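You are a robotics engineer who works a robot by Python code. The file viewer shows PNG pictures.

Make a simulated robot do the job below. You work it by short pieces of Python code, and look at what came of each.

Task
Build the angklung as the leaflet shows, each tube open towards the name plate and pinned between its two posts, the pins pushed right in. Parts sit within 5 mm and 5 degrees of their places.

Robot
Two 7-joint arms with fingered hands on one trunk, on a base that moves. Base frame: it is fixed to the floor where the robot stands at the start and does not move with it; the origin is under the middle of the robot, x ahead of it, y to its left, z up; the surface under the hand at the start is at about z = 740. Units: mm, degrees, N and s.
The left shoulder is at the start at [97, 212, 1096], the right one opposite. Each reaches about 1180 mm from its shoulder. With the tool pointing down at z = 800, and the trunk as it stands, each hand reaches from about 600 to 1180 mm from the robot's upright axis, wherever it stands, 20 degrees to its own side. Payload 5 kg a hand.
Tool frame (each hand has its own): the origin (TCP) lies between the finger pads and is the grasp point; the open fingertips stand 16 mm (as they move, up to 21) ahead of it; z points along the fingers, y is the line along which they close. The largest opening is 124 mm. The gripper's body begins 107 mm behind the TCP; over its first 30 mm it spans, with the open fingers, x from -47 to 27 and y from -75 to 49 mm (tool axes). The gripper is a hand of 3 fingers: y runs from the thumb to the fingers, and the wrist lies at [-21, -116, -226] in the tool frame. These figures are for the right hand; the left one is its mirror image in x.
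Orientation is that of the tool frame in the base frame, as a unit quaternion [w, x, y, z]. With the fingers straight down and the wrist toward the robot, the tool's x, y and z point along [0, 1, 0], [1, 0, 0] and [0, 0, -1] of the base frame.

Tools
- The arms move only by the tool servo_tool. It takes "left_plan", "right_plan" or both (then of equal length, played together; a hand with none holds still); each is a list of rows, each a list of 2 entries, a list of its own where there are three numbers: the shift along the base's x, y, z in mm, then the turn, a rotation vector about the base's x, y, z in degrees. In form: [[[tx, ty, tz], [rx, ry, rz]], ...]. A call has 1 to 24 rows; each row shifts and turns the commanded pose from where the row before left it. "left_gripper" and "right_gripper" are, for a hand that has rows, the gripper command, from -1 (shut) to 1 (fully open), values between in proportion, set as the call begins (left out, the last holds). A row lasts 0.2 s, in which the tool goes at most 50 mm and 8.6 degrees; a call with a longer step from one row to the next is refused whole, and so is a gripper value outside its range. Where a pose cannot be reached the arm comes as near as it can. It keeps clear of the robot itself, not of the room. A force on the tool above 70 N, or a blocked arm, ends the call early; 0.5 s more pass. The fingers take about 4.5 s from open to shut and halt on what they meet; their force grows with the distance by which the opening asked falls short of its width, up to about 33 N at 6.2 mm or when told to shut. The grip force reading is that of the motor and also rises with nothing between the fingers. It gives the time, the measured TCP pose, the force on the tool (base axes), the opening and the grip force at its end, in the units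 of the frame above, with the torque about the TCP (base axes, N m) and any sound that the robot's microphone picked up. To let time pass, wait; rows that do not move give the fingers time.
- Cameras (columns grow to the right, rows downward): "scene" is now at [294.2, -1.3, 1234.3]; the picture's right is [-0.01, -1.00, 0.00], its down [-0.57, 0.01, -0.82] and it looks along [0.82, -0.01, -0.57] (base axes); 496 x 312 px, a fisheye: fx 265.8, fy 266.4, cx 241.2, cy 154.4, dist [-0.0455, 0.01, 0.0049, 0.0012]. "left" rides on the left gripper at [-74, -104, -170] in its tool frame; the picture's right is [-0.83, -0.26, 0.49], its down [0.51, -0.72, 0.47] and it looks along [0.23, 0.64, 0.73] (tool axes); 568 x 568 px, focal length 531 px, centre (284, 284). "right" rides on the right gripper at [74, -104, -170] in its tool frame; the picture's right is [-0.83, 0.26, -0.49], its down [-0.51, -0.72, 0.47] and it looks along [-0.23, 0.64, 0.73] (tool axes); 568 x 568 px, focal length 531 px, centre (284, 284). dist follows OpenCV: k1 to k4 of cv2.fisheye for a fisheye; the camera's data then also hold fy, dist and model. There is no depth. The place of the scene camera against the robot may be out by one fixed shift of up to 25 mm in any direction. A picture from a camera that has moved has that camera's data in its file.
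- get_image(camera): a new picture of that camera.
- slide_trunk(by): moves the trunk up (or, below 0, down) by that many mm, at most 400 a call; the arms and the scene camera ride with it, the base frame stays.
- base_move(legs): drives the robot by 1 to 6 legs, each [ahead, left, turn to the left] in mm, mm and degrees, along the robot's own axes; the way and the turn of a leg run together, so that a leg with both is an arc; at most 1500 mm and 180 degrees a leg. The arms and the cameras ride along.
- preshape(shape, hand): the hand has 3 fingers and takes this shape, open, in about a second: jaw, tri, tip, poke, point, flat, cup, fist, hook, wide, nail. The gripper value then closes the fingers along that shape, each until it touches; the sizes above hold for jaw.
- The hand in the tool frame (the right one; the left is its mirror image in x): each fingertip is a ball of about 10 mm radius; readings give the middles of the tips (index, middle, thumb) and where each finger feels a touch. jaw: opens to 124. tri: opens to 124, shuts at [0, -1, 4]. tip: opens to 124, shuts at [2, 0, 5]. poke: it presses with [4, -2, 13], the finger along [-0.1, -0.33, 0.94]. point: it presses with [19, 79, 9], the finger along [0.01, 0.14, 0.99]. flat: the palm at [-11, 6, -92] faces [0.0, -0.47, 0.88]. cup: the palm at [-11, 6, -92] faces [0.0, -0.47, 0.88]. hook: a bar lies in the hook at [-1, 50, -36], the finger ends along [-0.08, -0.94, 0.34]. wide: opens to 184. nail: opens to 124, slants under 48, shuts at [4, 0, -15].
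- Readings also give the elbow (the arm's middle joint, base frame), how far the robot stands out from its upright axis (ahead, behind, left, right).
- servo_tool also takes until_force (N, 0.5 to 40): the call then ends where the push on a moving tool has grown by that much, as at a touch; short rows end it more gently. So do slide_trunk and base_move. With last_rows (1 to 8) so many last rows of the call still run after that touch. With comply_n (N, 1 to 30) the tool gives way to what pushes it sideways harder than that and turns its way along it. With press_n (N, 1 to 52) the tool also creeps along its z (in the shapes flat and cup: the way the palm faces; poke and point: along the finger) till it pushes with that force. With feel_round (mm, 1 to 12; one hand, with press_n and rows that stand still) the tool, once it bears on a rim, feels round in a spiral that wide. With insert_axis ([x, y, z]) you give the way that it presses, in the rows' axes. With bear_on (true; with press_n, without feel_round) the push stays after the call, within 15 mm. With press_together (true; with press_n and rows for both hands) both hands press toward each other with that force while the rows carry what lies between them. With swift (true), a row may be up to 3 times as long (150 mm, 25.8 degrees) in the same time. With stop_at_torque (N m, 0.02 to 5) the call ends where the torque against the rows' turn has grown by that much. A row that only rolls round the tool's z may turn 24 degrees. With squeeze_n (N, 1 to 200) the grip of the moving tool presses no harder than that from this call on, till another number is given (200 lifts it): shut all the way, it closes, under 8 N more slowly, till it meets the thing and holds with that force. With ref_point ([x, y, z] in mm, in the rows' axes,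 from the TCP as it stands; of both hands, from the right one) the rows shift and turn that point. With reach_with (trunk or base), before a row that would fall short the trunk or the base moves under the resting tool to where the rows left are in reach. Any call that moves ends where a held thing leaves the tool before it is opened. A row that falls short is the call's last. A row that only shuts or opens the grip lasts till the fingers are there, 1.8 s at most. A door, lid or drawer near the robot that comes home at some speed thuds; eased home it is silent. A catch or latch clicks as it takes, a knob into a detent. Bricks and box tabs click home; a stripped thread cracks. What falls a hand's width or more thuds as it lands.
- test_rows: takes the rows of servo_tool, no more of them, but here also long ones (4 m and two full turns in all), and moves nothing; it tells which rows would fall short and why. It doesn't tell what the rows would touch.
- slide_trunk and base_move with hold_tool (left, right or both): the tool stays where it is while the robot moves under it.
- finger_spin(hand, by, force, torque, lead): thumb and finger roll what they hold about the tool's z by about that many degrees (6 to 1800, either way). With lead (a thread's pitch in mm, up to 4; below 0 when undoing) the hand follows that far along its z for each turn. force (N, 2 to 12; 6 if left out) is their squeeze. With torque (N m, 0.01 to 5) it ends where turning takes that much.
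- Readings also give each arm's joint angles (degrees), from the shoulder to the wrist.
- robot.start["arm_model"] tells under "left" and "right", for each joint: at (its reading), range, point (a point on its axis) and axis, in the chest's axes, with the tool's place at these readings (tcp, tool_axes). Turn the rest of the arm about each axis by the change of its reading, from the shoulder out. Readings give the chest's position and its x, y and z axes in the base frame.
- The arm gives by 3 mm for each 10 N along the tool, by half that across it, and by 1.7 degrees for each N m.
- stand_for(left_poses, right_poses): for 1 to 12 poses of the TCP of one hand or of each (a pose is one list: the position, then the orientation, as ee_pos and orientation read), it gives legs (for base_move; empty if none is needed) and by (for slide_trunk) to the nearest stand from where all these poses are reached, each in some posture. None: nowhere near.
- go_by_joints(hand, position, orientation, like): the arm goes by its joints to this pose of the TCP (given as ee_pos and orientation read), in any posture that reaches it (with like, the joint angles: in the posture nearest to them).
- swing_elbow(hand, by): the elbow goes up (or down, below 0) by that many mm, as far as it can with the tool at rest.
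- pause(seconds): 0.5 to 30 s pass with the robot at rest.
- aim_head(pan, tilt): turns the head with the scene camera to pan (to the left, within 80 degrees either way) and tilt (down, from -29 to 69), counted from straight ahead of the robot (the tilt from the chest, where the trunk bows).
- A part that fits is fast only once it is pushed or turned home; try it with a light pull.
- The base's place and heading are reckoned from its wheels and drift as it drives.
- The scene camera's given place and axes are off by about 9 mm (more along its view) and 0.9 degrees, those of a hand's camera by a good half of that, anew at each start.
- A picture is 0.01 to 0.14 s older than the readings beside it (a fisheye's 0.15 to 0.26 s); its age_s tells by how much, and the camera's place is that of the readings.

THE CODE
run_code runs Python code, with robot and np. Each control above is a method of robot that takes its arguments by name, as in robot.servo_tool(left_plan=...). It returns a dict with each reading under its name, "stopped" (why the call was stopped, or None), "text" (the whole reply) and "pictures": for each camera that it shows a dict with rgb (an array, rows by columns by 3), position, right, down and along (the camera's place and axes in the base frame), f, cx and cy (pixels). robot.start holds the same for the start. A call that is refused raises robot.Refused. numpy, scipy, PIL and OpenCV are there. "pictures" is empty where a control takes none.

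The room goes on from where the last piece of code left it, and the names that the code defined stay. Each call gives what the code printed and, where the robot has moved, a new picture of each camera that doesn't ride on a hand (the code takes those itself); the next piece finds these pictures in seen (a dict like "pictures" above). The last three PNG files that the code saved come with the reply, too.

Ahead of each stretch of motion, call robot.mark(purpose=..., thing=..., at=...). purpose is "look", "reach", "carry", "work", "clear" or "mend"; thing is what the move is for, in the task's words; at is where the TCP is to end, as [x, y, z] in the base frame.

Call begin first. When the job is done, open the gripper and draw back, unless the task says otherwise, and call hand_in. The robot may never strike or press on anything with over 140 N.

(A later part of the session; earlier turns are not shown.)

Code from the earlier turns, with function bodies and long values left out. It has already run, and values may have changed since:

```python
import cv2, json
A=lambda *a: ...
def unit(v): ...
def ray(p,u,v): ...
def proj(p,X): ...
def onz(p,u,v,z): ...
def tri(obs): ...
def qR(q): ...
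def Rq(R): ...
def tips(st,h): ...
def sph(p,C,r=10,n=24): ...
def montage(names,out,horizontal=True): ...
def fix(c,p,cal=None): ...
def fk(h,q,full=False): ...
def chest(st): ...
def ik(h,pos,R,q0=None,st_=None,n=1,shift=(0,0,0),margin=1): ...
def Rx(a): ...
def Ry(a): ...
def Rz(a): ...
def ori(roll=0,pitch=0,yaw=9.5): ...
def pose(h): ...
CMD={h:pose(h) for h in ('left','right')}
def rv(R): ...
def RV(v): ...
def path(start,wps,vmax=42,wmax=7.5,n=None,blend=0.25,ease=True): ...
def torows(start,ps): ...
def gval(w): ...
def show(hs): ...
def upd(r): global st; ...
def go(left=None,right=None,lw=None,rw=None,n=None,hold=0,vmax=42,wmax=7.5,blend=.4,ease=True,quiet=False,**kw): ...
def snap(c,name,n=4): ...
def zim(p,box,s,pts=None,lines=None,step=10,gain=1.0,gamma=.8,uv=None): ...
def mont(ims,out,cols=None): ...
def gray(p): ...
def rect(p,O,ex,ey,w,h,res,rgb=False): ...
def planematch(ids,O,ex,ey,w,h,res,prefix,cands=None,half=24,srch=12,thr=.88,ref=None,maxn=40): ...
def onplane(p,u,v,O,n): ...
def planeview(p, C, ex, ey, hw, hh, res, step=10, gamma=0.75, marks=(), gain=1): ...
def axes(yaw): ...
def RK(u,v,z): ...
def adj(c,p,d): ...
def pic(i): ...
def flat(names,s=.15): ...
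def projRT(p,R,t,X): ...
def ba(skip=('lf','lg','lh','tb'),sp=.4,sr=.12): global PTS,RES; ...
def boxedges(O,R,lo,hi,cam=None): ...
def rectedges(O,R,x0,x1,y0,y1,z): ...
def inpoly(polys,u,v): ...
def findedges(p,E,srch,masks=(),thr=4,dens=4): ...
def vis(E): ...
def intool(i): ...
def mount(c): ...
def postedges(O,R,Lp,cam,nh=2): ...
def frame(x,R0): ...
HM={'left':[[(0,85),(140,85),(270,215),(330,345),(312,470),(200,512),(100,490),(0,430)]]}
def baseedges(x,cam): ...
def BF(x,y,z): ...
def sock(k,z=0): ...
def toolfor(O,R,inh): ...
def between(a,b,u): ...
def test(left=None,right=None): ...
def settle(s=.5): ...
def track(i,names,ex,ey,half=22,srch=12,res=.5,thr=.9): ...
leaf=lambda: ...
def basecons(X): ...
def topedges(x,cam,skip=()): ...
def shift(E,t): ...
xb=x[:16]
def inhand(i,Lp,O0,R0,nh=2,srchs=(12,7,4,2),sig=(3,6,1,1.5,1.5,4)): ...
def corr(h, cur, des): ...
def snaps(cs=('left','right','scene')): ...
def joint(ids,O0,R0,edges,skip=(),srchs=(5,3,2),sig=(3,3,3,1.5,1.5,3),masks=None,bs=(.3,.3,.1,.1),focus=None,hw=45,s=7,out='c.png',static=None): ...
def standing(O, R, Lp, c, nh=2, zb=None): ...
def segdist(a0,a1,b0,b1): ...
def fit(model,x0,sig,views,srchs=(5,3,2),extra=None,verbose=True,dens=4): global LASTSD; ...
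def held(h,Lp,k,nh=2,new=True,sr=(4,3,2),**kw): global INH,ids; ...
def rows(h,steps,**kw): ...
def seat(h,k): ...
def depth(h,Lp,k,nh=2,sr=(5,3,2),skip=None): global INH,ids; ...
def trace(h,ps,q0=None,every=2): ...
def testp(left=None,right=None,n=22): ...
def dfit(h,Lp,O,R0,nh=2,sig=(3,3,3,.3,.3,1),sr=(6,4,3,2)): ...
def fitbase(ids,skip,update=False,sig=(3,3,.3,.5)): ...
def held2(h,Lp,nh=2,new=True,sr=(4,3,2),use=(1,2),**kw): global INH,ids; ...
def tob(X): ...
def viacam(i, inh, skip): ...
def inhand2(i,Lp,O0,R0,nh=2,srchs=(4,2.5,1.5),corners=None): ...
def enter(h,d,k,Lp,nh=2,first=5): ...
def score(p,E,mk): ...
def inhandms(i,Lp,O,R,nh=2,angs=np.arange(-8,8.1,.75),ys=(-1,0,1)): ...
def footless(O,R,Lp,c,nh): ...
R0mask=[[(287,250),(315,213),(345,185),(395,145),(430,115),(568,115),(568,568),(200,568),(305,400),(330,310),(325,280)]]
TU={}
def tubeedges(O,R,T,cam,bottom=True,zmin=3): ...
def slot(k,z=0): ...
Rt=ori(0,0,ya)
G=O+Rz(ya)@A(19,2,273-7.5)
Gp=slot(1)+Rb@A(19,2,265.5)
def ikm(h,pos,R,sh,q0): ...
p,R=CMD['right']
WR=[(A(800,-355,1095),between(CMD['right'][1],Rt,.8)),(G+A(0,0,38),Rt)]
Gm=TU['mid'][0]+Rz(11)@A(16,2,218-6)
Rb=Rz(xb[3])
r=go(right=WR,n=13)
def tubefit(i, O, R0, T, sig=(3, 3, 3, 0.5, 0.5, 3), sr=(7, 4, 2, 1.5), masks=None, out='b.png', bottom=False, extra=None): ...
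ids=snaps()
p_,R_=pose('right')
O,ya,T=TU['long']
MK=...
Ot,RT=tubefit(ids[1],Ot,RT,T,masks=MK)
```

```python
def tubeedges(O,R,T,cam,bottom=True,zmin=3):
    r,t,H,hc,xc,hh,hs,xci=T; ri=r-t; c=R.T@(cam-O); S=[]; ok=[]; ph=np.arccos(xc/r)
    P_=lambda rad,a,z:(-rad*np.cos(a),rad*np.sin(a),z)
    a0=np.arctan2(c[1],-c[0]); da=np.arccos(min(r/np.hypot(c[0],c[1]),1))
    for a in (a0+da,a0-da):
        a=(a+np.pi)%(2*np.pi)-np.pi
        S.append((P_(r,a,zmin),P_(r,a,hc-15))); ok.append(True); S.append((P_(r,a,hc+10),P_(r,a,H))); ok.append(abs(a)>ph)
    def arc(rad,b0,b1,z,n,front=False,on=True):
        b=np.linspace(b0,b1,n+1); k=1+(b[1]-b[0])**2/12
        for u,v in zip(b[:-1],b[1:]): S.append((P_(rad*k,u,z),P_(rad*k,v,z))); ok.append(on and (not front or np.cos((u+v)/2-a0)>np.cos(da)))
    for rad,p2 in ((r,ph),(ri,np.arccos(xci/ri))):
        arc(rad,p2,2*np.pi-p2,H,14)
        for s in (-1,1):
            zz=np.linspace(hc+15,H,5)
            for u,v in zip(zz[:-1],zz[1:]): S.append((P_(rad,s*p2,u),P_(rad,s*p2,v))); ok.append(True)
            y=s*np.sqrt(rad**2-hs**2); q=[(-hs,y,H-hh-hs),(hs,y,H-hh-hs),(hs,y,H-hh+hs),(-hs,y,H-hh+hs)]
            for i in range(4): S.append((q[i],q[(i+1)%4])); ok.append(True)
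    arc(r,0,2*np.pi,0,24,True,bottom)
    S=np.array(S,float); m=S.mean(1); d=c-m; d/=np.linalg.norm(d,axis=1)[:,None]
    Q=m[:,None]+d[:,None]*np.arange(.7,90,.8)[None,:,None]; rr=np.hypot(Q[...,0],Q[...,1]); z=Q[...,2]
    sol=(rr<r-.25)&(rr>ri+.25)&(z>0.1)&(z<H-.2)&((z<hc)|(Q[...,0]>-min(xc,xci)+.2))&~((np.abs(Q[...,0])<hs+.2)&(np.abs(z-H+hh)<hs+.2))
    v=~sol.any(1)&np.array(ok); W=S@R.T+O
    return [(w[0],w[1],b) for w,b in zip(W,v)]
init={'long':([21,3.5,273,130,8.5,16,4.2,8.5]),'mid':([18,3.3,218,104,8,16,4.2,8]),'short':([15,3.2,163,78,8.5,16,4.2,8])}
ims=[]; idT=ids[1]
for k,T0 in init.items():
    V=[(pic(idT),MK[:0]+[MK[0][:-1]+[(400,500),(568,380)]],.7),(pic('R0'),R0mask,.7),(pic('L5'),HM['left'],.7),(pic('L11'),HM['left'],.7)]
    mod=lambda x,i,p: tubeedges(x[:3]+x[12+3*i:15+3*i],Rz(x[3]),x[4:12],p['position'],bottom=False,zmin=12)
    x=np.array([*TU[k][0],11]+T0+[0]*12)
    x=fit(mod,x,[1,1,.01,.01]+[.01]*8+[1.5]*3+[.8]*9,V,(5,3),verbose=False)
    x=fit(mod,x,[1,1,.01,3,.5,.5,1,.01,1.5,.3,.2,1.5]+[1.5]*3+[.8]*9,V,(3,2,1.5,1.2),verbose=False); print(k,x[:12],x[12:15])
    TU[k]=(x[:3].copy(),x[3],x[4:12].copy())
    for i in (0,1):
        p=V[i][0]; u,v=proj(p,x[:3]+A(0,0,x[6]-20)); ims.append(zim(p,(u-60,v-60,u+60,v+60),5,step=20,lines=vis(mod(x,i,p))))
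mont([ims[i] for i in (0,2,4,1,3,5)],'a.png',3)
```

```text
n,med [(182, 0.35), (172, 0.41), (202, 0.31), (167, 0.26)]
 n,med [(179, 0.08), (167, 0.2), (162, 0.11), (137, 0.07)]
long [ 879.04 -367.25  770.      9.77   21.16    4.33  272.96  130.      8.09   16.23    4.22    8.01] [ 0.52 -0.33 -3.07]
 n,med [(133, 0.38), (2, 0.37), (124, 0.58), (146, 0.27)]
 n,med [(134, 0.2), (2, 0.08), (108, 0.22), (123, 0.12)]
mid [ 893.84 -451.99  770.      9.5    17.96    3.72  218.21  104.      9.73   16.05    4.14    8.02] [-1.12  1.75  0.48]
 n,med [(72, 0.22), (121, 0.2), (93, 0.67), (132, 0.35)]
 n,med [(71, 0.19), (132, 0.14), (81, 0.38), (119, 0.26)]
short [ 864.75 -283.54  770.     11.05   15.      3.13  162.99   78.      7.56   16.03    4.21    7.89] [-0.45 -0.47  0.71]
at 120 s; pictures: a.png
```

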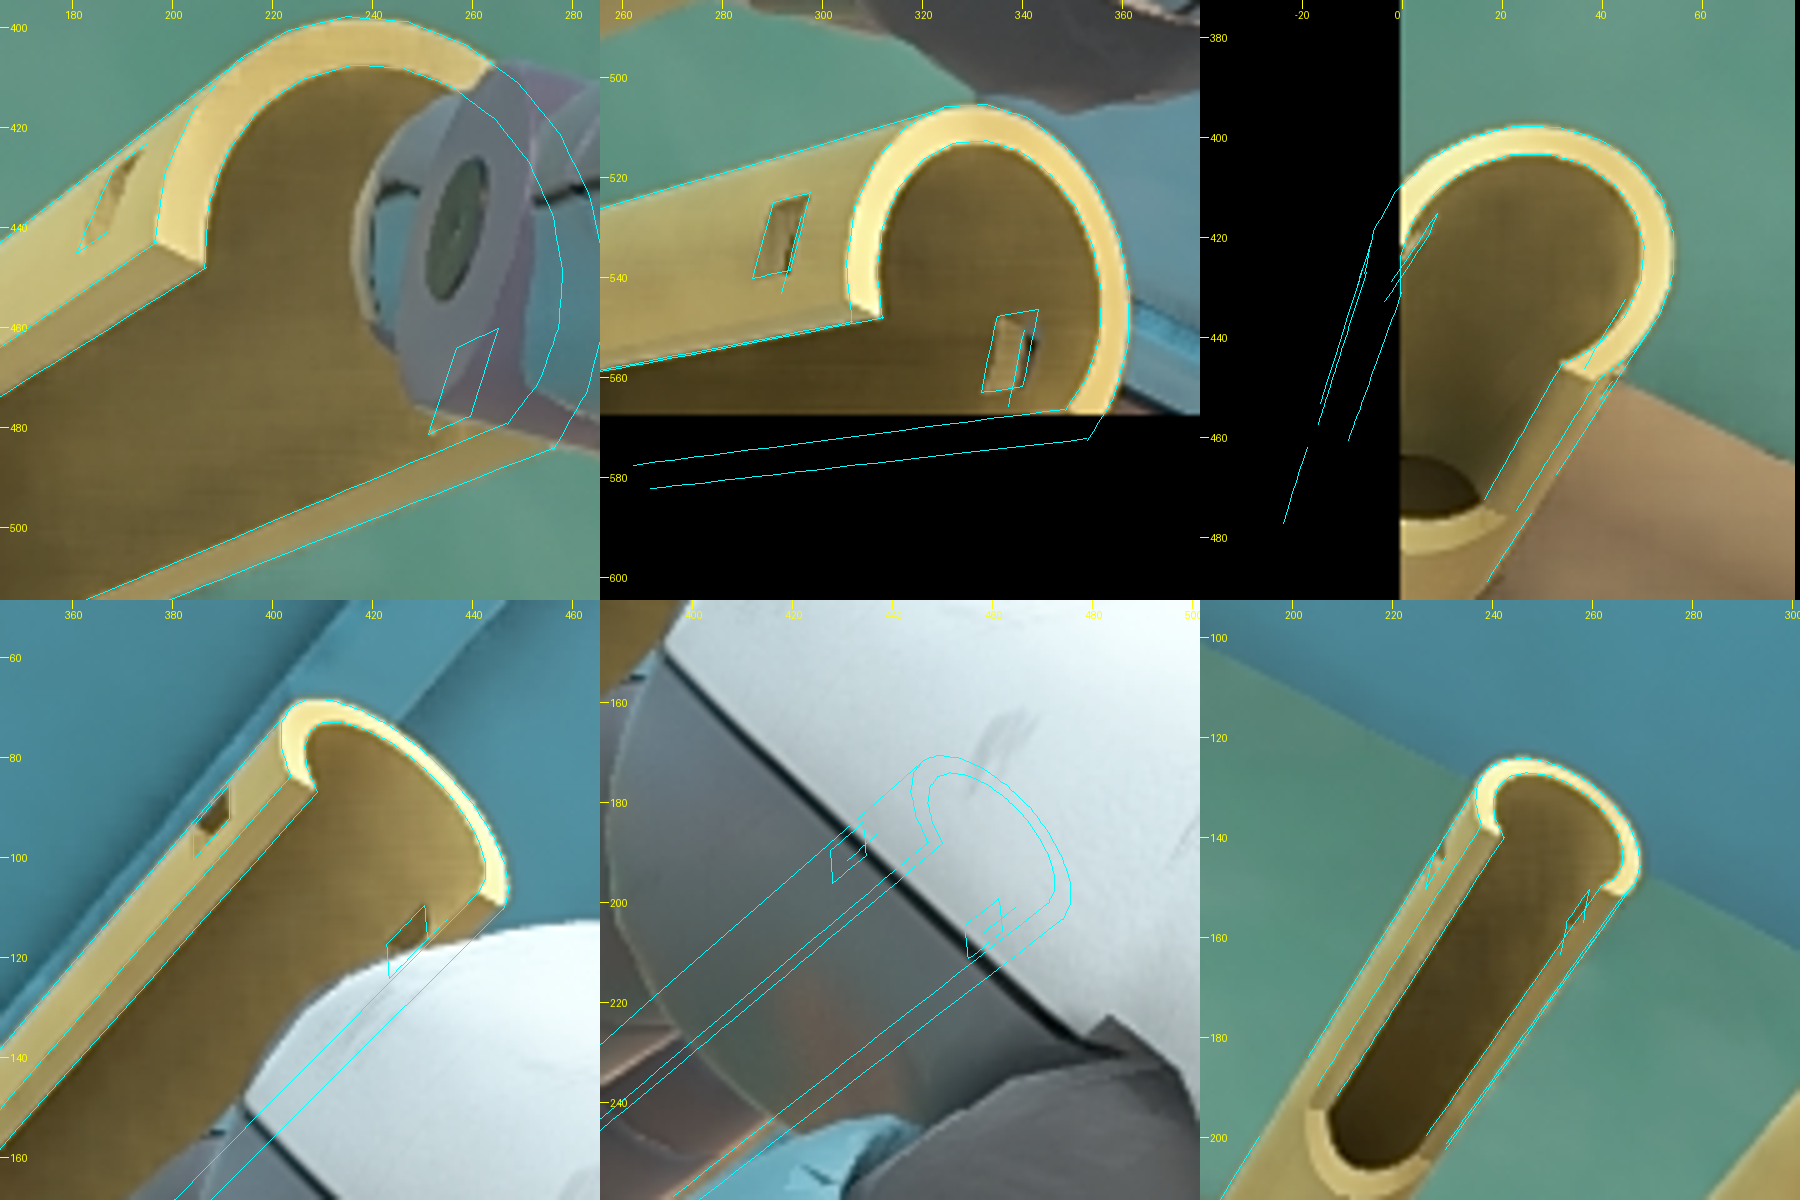

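```python
TT={'long':A(21,4.2,273,130,8,16,4.2,8),'mid':A(18,3.6,218,104,8,16,4.2,8),'short':A(15,3,163,78,8,16,4.2,8)}
p,R=CMD['right']
r=go(right=[(p+R@A(.7,0,37.5),R)],n=8,rw=18,until_force=3)
if not r['stopped']:
    ids=snaps(('right',)); RT=R.T@Rz(10.3)
    Ot,RT=tubefit(ids[0],A(-2,-18,-7.5),RT,TT['long'],masks=MK,sig=(2,2,2,.3,.3,1.5),sr=(6,4,2,1.5))
```

```text
t 122.1 stopped None chest [30.0, -7.3, 1107.8] base [-48.3, -4.1, -0.1]
right [ 897.4 -360.1 1037.1] dpos [0.33 0.63 1.1 ] drot [-0.09  0.07 -0.13] F [1.0, -0.3, -0.2] M [0.0, -0.01, 0.03] w 18.3 gf 0.0
  tips [[8.3, 18.4, 4.9], [-15.4, 18.4, 4.8], [-0.7, -19.6, 3.3]] q [116.5, 42.9, -50.9, 73.0, -115.3, 82.5, -169.4] elb [412.4, -525.1, 1061.5]
   right joints allow a turn about the tool's z of [130.0, 0.0]
fit [ -1.58 -19.58 -10.27  -0.01   0.2    0.53] 
 sd [0.19 0.27 0.51 0.13 0.1  0.17]
 n,med [(163, 0.08)]
at 122 s; pictures: scene, b.png
```

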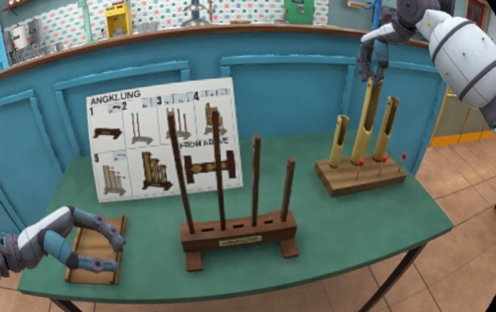

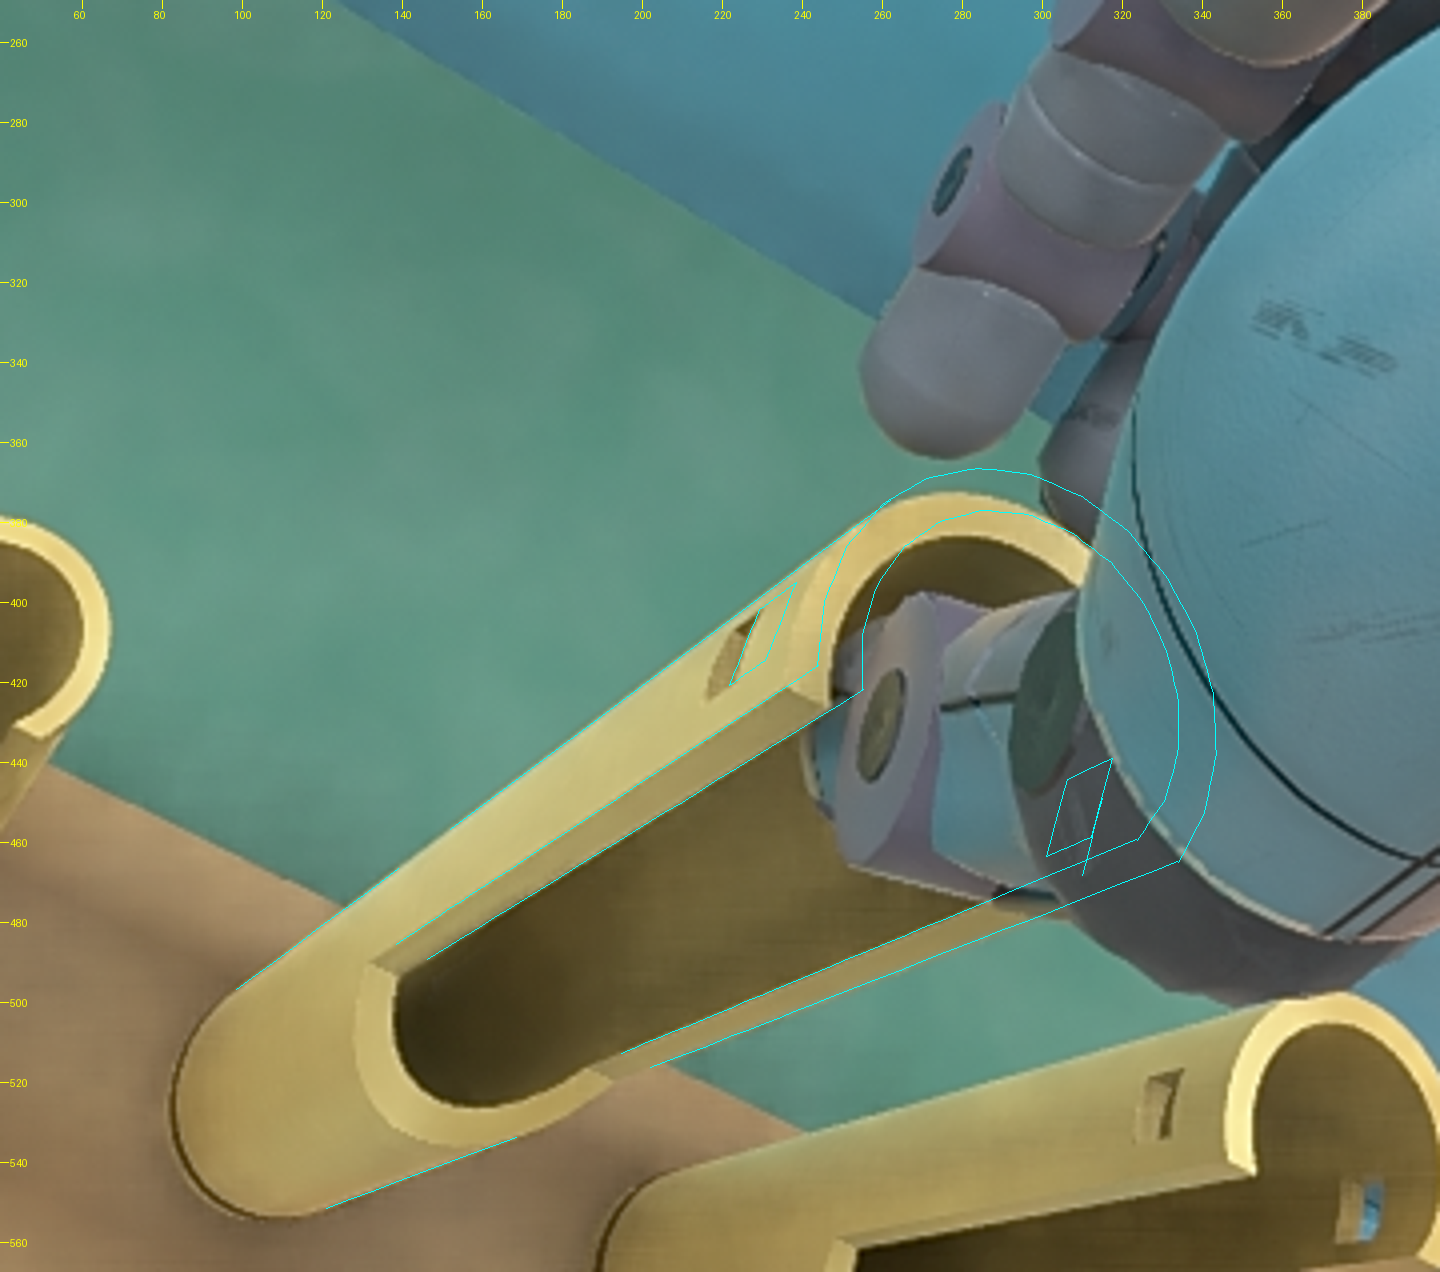

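```python
Ot,RT=tubefit(ids[0],A(-1.6,-19.3,-4),RT,TT['long'],masks=MK,sig=(2,2,2,.3,.3,1.5),sr=(3,2,1.5),out='a.png')
p,R=CMD['right']
r=go(right=[(p+R@A(.5,Ot[1]+18.3,3),R)],n=1,hold=3,rw=0,squeeze_n=7.5)
ids=snaps()
def tubems(i,Ot,RT,T,masks,span=(2,2,3),tilt=2,yaw=6,n=250,**kw):
    pt=intool(i); img=cv2.GaussianBlur(np.sqrt(pt['rgb'].astype(np.float32)*255),(0,0),1.2)
    gx=cv2.Sobel(img,-1,1,0)/8; gy=cv2.Sobel(img,-1,0,1)/8; m=np.ones(img.shape[:2],np.uint8)
    for P_ in masks: cv2.fillPoly(m,[np.array(P_,np.int32)],0)
    E=[(a,b) for a,b,v in tubeedges(Ot-RT[:,2]*T[2],RT,T,pt['position'],False,12) if v]; X=[];D=[]
    for a,b in E:
        for t in np.linspace(.25,.75,2): X.append(a+(b-a)*t); D.append(unit(b-a))
    X=np.array(X)-Ot; D=np.array(D); q0=proj(pt,X+Ot); d=proj(pt,X+Ot+D*.1)-q0; d/=np.linalg.norm(d,axis=1)[:,None]
    def sc(x):
        q=np.clip(proj(pt,X@RV(x[3:]).T+Ot+x[:3]).round().astype(int),0,567); u,v=q.T
        g=np.linalg.norm(gx[v,u]*-d[:,1:]+gy[v,u]*d[:,:1],axis=1); return -(np.minimum(g,8)*m[v,u]).sum()
    from scipy.optimize import differential_evolution
    s=differential_evolution(sc,[(-a,a) for a in list(span)+[tilt,tilt,yaw]],seed=0,maxiter=60,popsize=15,polish=False); print('coarse',s.x,s.fun)
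    return tubefit(i,Ot+s.x[:3],RV(s.x[3:])@RT,T,masks=masks,sr=(2.5,2,1.5),sig=(2,2,2,1,1,2),**kw)
Ot,RT=tubems(ids[1],A(-2,-18.3,-7),RT,TT['long'],MK)
```

```text
fit [ -1.36 -19.85  -4.12  -0.07  -0.05  -0.08] 
 sd [0.15 0.22 0.39 0.11 0.08 0.15]
 n,med [(206, 0.07)]
t 123.4 stopped None chest [30.3, -7.3, 1107.7] base [-48.3, -4.0, -0.1]
right [ 896.9 -359.9 1033.6] dpos [1.44 0.63 0.6 ] drot [-0.09  0.07 -0.13] F [0.7, 0.2, -0.3] M [0.0, -0.03, 0.0] w 1.2 gf 7.4
  tips [[8.9, 7.9, 4.8], [-15.9, 8.2, 3.6], [0.5, -10.8, 3.4]] q [116.1, 43.1, -50.9, 73.4, -115.3, 82.3, -169.2] elb [412.9, -526.2, 1062.8]
   left_mean force [-0.15, -0.29, 0.0]
   right_mean force [-0.04, 0.03, 0.23]
   right_touch [[7.5, 0.9, 5.1], [-11.5, 0.7, 4.0], [2.8, -2.5, 3.5]]
   right joints allow a turn about the tool's z of [130.0, 0.0]
coarse [ 0.56  0.79 -1.17 -0.36 -0.24  1.35] -513.3105846033649
fit [ -1.01 -18.42  -8.68   0.3    0.34  -0.76] 
 sd [0.17 0.26 0.45 0.14 0.1  0.16]
 n,med [(194, 0.07)]
at 123 s; pictures: scene, a.png, b.png
```

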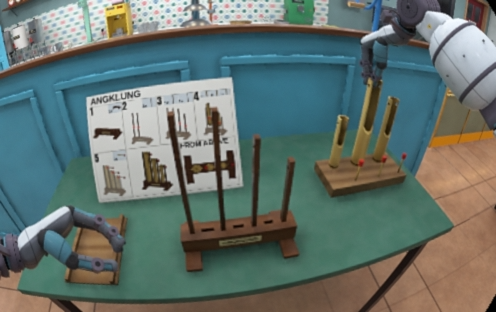

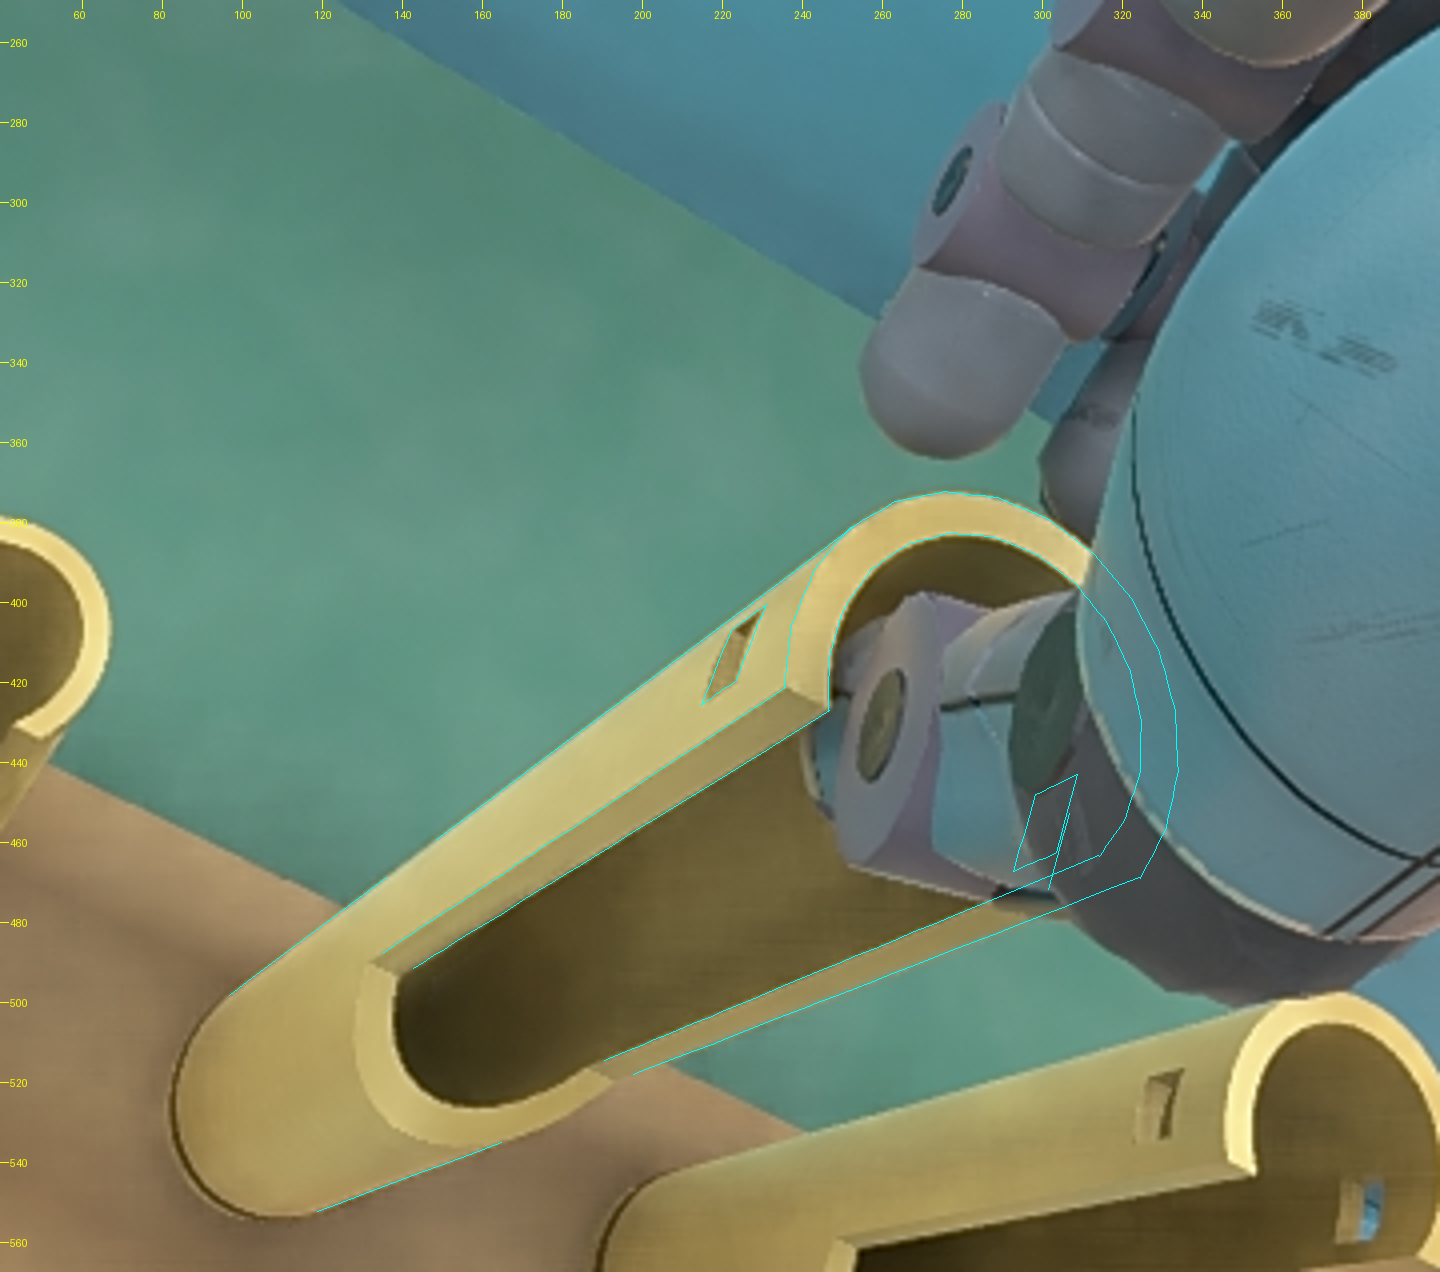

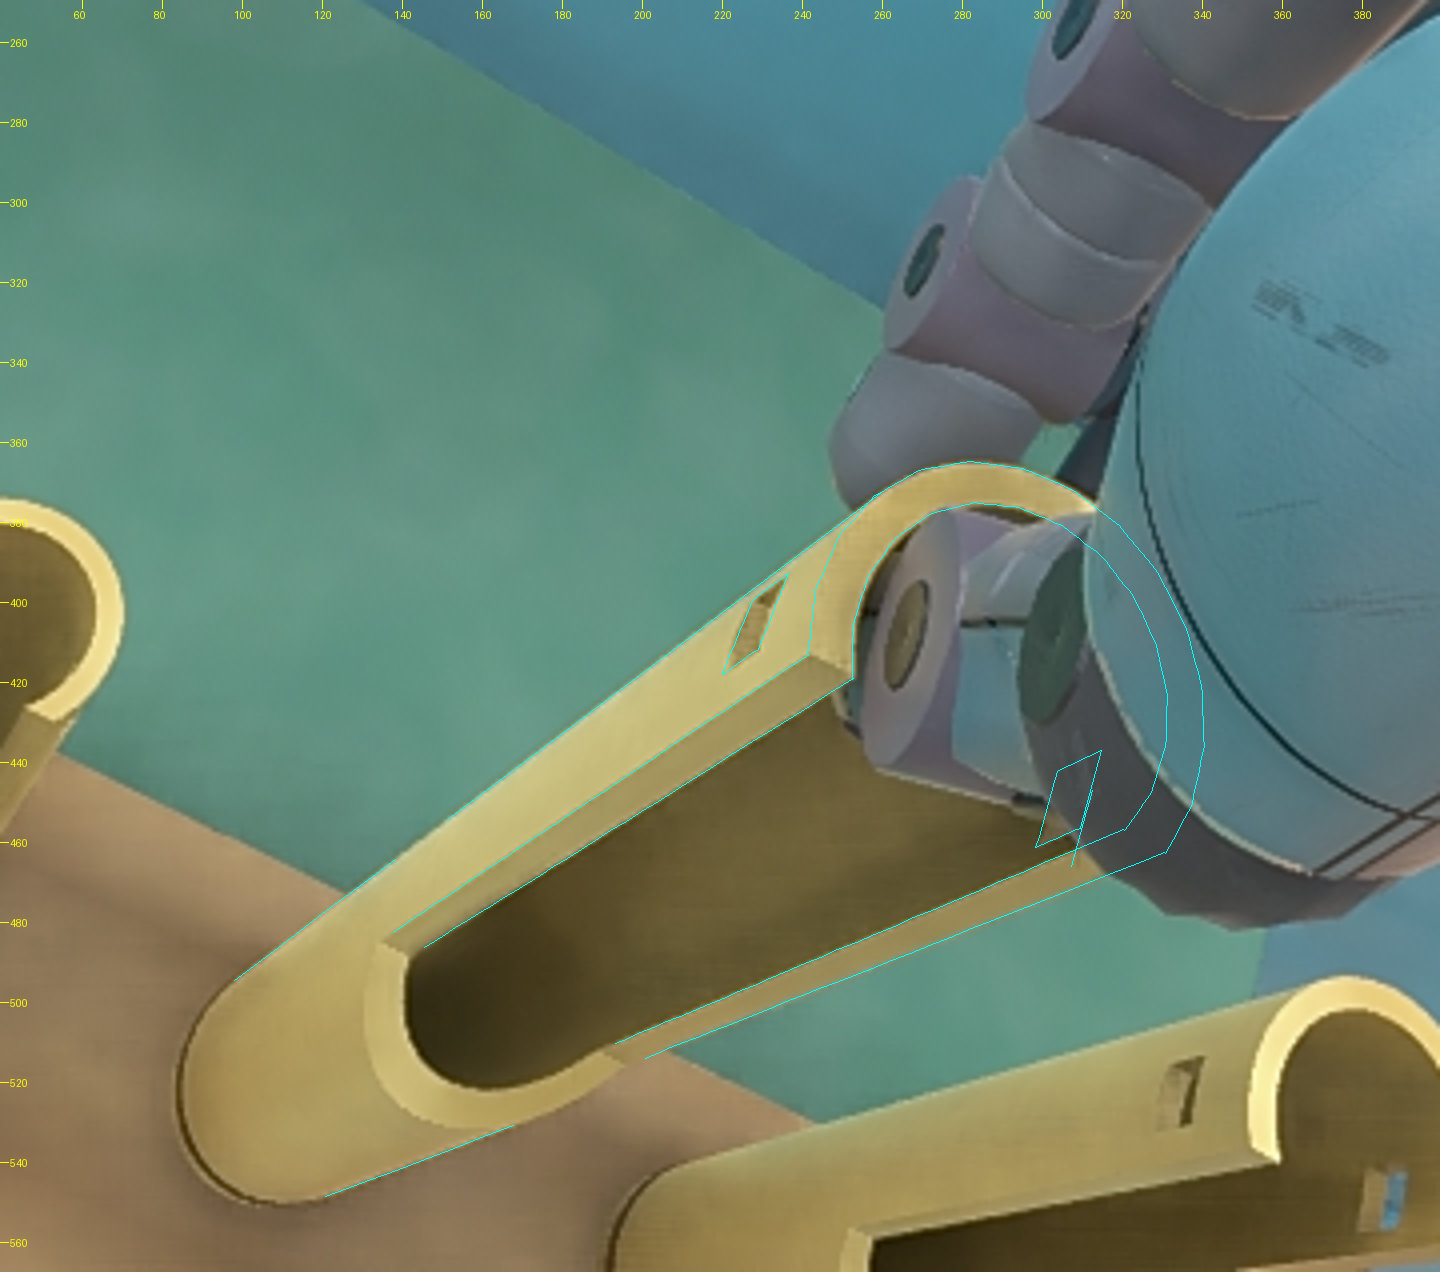

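```python
p,R=CMD['right']
robot.mark(purpose='carry',thing='long tube',at=Gp.tolist())
r=go(right=[(p+A(0,0,45),R)],n=6)
ids=snaps()
Ot,RT=tubems(ids[1],Ot,RT,TT['long'],MK,tilt=3)
S=pic(ids[2]); p_,R_=pose('right'); B=p_+R_@(Ot-RT[:,2]*273); print(B,rv(Rz(10.3).T@R_@RT))
ims=[]
for i in (ids[2],ids[0]):
    u,v=proj(pic(i),B); w=25 if i[0]=='S' else 50; ims.append(zim(pic(i),(u-w,v-w,u+w,v+w),350/w,lines=vis(boxedges(B,R_@RT,A(-4,-12.5,-15),A(4,12.5,0),pic(i)['position']))))
mont(ims,'a.png')
```

```text
t 125.2 stopped None chest [30.1, -7.2, 1107.8] base [-48.3, -4.0, -0.1]
right [ 895.  -360.4 1078.2] dpos [-0.46  0.13  0.2 ] drot [-0.09  0.07 -0.13] F [0.7, -0.9, 0.0] M [0.02, 0.04, 0.01] w 0.0 gf 6.7
  tips [[8.1, 8.1, 4.8], [-15.4, 8.2, 4.4], [0.5, -10.8, 3.4]] q [120.0, 42.0, -50.9, 71.1, -114.6, 85.2, -170.1] elb [418.9, -520.3, 1085.4]
   right_touch [[6.1, 1.4, 5.1], [-13.2, -0.2, 3.3], [2.0, -2.5, 2.7]]
   right joints allow a turn about the tool's z of [130.0, 0.0]
coarse [ 0.44  0.8   0.7  -0.17 -0.88  0.67] -521.1606310183988
fit [ -0.61 -18.2   -8.    -0.09   0.12   0.84] 
 sd [0.17 0.26 0.46 0.13 0.09 0.17]
 n,med [(189, 0.08)]
[ 879.21 -366.91  813.25] [-0.58 -0.33 -2.68]
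at 125 s; pictures: scene, b.png, a.png
```

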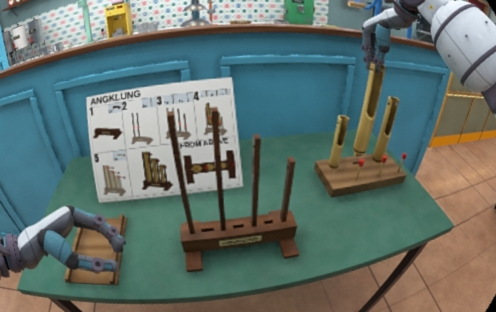

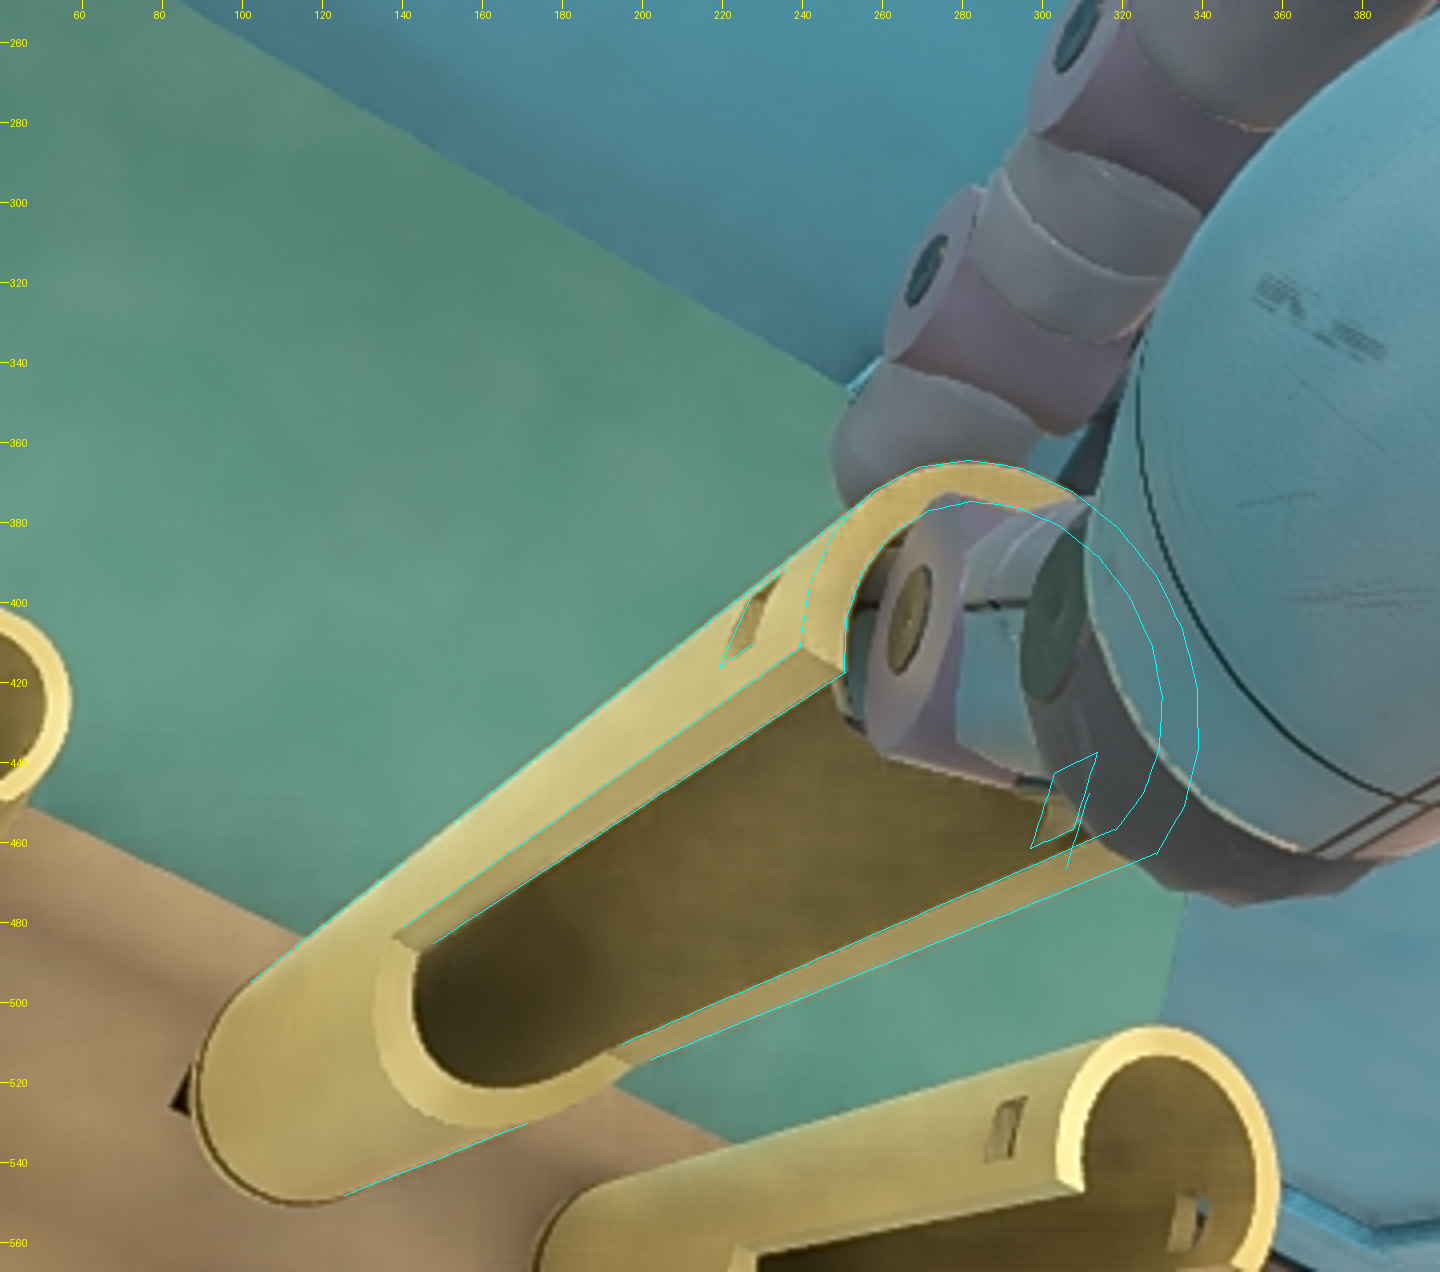

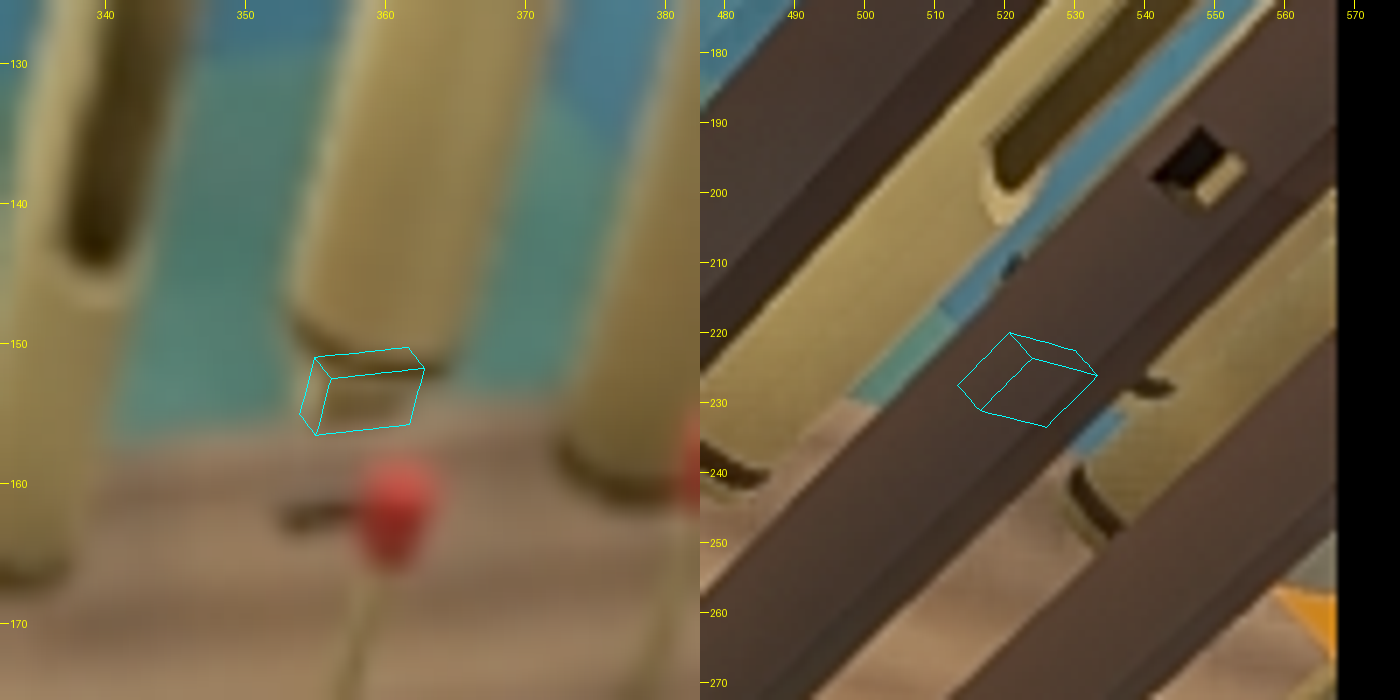

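```python
import inspect,time
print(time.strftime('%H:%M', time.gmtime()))
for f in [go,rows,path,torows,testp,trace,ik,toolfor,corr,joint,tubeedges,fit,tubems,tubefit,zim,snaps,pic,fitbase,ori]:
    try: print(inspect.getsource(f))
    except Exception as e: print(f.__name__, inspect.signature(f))
show()
ids=snaps(); print(ids)
mont([zim(pic(i),(0,0,pic(i)['rgb'].shape[1],pic(i)['rgb'].shape[0]),1) for i in ids],'a.png',3)
print(TT,TU,Ot,RT,xb)
```

```text
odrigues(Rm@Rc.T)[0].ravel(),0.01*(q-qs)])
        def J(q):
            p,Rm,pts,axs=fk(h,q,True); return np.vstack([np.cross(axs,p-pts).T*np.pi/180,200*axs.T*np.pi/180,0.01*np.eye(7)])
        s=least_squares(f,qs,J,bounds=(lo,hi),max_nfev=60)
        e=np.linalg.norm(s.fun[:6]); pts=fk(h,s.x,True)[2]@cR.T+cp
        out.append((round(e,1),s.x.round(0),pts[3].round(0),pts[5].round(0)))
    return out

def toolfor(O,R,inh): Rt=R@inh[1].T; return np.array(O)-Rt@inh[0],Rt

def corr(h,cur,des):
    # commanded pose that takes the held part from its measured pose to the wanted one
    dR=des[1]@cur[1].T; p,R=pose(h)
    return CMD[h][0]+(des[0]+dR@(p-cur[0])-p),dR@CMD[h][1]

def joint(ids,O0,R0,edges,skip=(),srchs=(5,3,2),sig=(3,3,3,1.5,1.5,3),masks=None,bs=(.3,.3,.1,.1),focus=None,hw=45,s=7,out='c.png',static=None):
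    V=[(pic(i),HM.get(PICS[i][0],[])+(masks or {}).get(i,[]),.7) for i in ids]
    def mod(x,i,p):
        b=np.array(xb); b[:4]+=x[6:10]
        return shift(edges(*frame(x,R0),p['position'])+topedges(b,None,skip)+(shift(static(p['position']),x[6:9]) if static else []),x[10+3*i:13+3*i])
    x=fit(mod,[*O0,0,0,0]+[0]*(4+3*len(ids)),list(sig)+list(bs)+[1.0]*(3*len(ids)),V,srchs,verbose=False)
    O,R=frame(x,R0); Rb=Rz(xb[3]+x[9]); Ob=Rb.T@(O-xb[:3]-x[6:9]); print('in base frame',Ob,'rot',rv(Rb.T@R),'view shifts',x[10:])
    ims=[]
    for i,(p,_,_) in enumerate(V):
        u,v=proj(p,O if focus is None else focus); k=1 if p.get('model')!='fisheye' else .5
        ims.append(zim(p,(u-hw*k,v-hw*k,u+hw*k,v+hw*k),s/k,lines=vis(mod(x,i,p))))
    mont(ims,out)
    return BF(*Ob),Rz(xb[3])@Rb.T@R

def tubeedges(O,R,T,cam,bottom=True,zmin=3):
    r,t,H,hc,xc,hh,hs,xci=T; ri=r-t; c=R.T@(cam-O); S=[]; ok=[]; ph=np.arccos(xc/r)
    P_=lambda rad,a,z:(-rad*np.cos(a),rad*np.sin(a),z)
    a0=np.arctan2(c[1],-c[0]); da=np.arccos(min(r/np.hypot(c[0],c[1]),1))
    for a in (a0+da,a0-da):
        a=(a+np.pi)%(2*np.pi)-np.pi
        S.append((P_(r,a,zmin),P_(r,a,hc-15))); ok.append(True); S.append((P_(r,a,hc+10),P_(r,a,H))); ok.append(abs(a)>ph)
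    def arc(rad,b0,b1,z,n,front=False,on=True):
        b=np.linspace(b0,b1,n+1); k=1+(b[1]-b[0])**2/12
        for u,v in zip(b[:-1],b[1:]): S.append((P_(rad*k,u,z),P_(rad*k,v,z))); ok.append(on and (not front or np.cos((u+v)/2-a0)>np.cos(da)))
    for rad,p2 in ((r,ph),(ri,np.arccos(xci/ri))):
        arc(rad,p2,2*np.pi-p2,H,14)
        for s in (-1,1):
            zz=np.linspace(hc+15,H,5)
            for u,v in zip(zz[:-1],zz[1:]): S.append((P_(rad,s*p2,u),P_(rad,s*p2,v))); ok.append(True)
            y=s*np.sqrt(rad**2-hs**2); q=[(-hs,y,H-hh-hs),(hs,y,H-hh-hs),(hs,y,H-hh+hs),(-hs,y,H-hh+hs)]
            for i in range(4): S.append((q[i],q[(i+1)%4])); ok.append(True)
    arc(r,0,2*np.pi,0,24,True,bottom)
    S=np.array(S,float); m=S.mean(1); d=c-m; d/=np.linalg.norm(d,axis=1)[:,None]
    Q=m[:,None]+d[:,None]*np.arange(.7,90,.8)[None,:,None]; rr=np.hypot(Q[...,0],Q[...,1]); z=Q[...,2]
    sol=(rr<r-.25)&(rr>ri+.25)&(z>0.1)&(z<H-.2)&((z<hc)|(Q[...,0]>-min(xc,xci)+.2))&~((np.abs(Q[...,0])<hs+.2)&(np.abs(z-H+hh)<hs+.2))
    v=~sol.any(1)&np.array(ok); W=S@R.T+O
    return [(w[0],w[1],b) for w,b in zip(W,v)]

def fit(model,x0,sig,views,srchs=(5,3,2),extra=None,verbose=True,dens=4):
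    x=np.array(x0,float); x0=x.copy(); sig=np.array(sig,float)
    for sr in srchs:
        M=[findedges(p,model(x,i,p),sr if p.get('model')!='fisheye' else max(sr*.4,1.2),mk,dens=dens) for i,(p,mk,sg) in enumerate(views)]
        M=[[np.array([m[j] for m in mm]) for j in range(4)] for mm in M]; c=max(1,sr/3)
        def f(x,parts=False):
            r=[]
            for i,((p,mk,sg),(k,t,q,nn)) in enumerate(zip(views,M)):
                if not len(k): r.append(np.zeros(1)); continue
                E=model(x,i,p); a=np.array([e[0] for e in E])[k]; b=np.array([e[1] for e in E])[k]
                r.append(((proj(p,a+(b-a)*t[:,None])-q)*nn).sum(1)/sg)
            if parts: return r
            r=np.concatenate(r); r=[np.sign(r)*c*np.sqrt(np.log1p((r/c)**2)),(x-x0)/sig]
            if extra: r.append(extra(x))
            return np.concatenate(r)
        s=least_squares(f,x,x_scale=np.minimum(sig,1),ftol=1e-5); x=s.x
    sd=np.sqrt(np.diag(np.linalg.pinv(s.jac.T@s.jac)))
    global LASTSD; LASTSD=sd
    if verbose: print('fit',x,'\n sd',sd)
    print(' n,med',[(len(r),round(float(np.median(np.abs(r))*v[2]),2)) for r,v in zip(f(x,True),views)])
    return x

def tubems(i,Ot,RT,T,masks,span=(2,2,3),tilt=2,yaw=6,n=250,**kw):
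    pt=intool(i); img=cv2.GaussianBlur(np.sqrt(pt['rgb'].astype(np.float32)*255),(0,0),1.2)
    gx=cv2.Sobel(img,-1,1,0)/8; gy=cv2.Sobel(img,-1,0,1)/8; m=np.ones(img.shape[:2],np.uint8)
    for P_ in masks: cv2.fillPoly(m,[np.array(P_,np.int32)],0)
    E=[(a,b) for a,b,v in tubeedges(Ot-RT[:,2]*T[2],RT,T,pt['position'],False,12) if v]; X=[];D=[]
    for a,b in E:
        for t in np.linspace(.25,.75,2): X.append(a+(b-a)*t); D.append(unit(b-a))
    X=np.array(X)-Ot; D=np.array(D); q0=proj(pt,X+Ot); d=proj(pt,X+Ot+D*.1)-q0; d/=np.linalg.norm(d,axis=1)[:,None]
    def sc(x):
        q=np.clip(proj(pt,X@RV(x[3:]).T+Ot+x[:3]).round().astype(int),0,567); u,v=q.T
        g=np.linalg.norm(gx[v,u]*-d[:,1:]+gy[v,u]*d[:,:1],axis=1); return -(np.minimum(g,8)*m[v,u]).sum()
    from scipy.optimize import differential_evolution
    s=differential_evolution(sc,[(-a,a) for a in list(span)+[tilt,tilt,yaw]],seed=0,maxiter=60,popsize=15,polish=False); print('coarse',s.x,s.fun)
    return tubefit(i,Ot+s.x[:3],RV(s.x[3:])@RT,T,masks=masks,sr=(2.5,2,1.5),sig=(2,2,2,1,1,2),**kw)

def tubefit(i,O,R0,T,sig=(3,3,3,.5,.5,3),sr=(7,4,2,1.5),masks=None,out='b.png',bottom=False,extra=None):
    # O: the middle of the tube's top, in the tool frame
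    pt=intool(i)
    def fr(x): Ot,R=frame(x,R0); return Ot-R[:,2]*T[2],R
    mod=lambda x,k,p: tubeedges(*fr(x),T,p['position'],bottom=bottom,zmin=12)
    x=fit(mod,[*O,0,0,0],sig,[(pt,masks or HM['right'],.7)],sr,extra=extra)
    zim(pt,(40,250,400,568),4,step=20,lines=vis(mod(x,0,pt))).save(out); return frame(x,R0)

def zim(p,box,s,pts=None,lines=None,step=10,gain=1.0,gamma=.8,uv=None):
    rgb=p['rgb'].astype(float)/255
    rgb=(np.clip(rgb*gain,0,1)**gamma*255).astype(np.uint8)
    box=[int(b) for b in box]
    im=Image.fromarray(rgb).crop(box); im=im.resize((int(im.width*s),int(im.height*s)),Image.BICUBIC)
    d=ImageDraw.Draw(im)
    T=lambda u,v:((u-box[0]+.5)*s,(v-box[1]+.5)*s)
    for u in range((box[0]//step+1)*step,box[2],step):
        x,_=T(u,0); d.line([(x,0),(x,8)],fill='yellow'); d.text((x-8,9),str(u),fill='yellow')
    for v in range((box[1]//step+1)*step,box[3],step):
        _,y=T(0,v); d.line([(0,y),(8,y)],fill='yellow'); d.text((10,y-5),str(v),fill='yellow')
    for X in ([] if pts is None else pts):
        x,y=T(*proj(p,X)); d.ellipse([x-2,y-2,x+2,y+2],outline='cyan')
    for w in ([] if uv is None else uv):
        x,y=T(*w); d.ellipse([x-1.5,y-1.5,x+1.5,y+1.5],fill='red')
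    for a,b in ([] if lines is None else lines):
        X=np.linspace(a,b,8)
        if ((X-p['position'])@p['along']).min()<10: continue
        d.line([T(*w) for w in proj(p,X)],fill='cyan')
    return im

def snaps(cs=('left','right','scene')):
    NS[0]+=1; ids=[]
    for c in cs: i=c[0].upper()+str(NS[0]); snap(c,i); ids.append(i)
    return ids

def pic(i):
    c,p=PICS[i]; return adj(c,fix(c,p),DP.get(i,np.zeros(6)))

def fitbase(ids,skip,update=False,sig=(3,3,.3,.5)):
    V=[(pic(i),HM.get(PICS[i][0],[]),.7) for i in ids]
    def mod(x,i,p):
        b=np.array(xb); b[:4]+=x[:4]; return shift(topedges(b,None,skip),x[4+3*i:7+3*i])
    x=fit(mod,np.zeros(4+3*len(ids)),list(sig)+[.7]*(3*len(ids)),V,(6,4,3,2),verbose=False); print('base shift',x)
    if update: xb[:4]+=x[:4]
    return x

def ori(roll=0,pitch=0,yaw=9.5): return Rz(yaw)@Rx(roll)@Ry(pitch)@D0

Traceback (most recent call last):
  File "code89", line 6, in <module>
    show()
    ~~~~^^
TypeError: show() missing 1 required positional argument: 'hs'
at 125 s; pictures: none, as the robot has not moved
```

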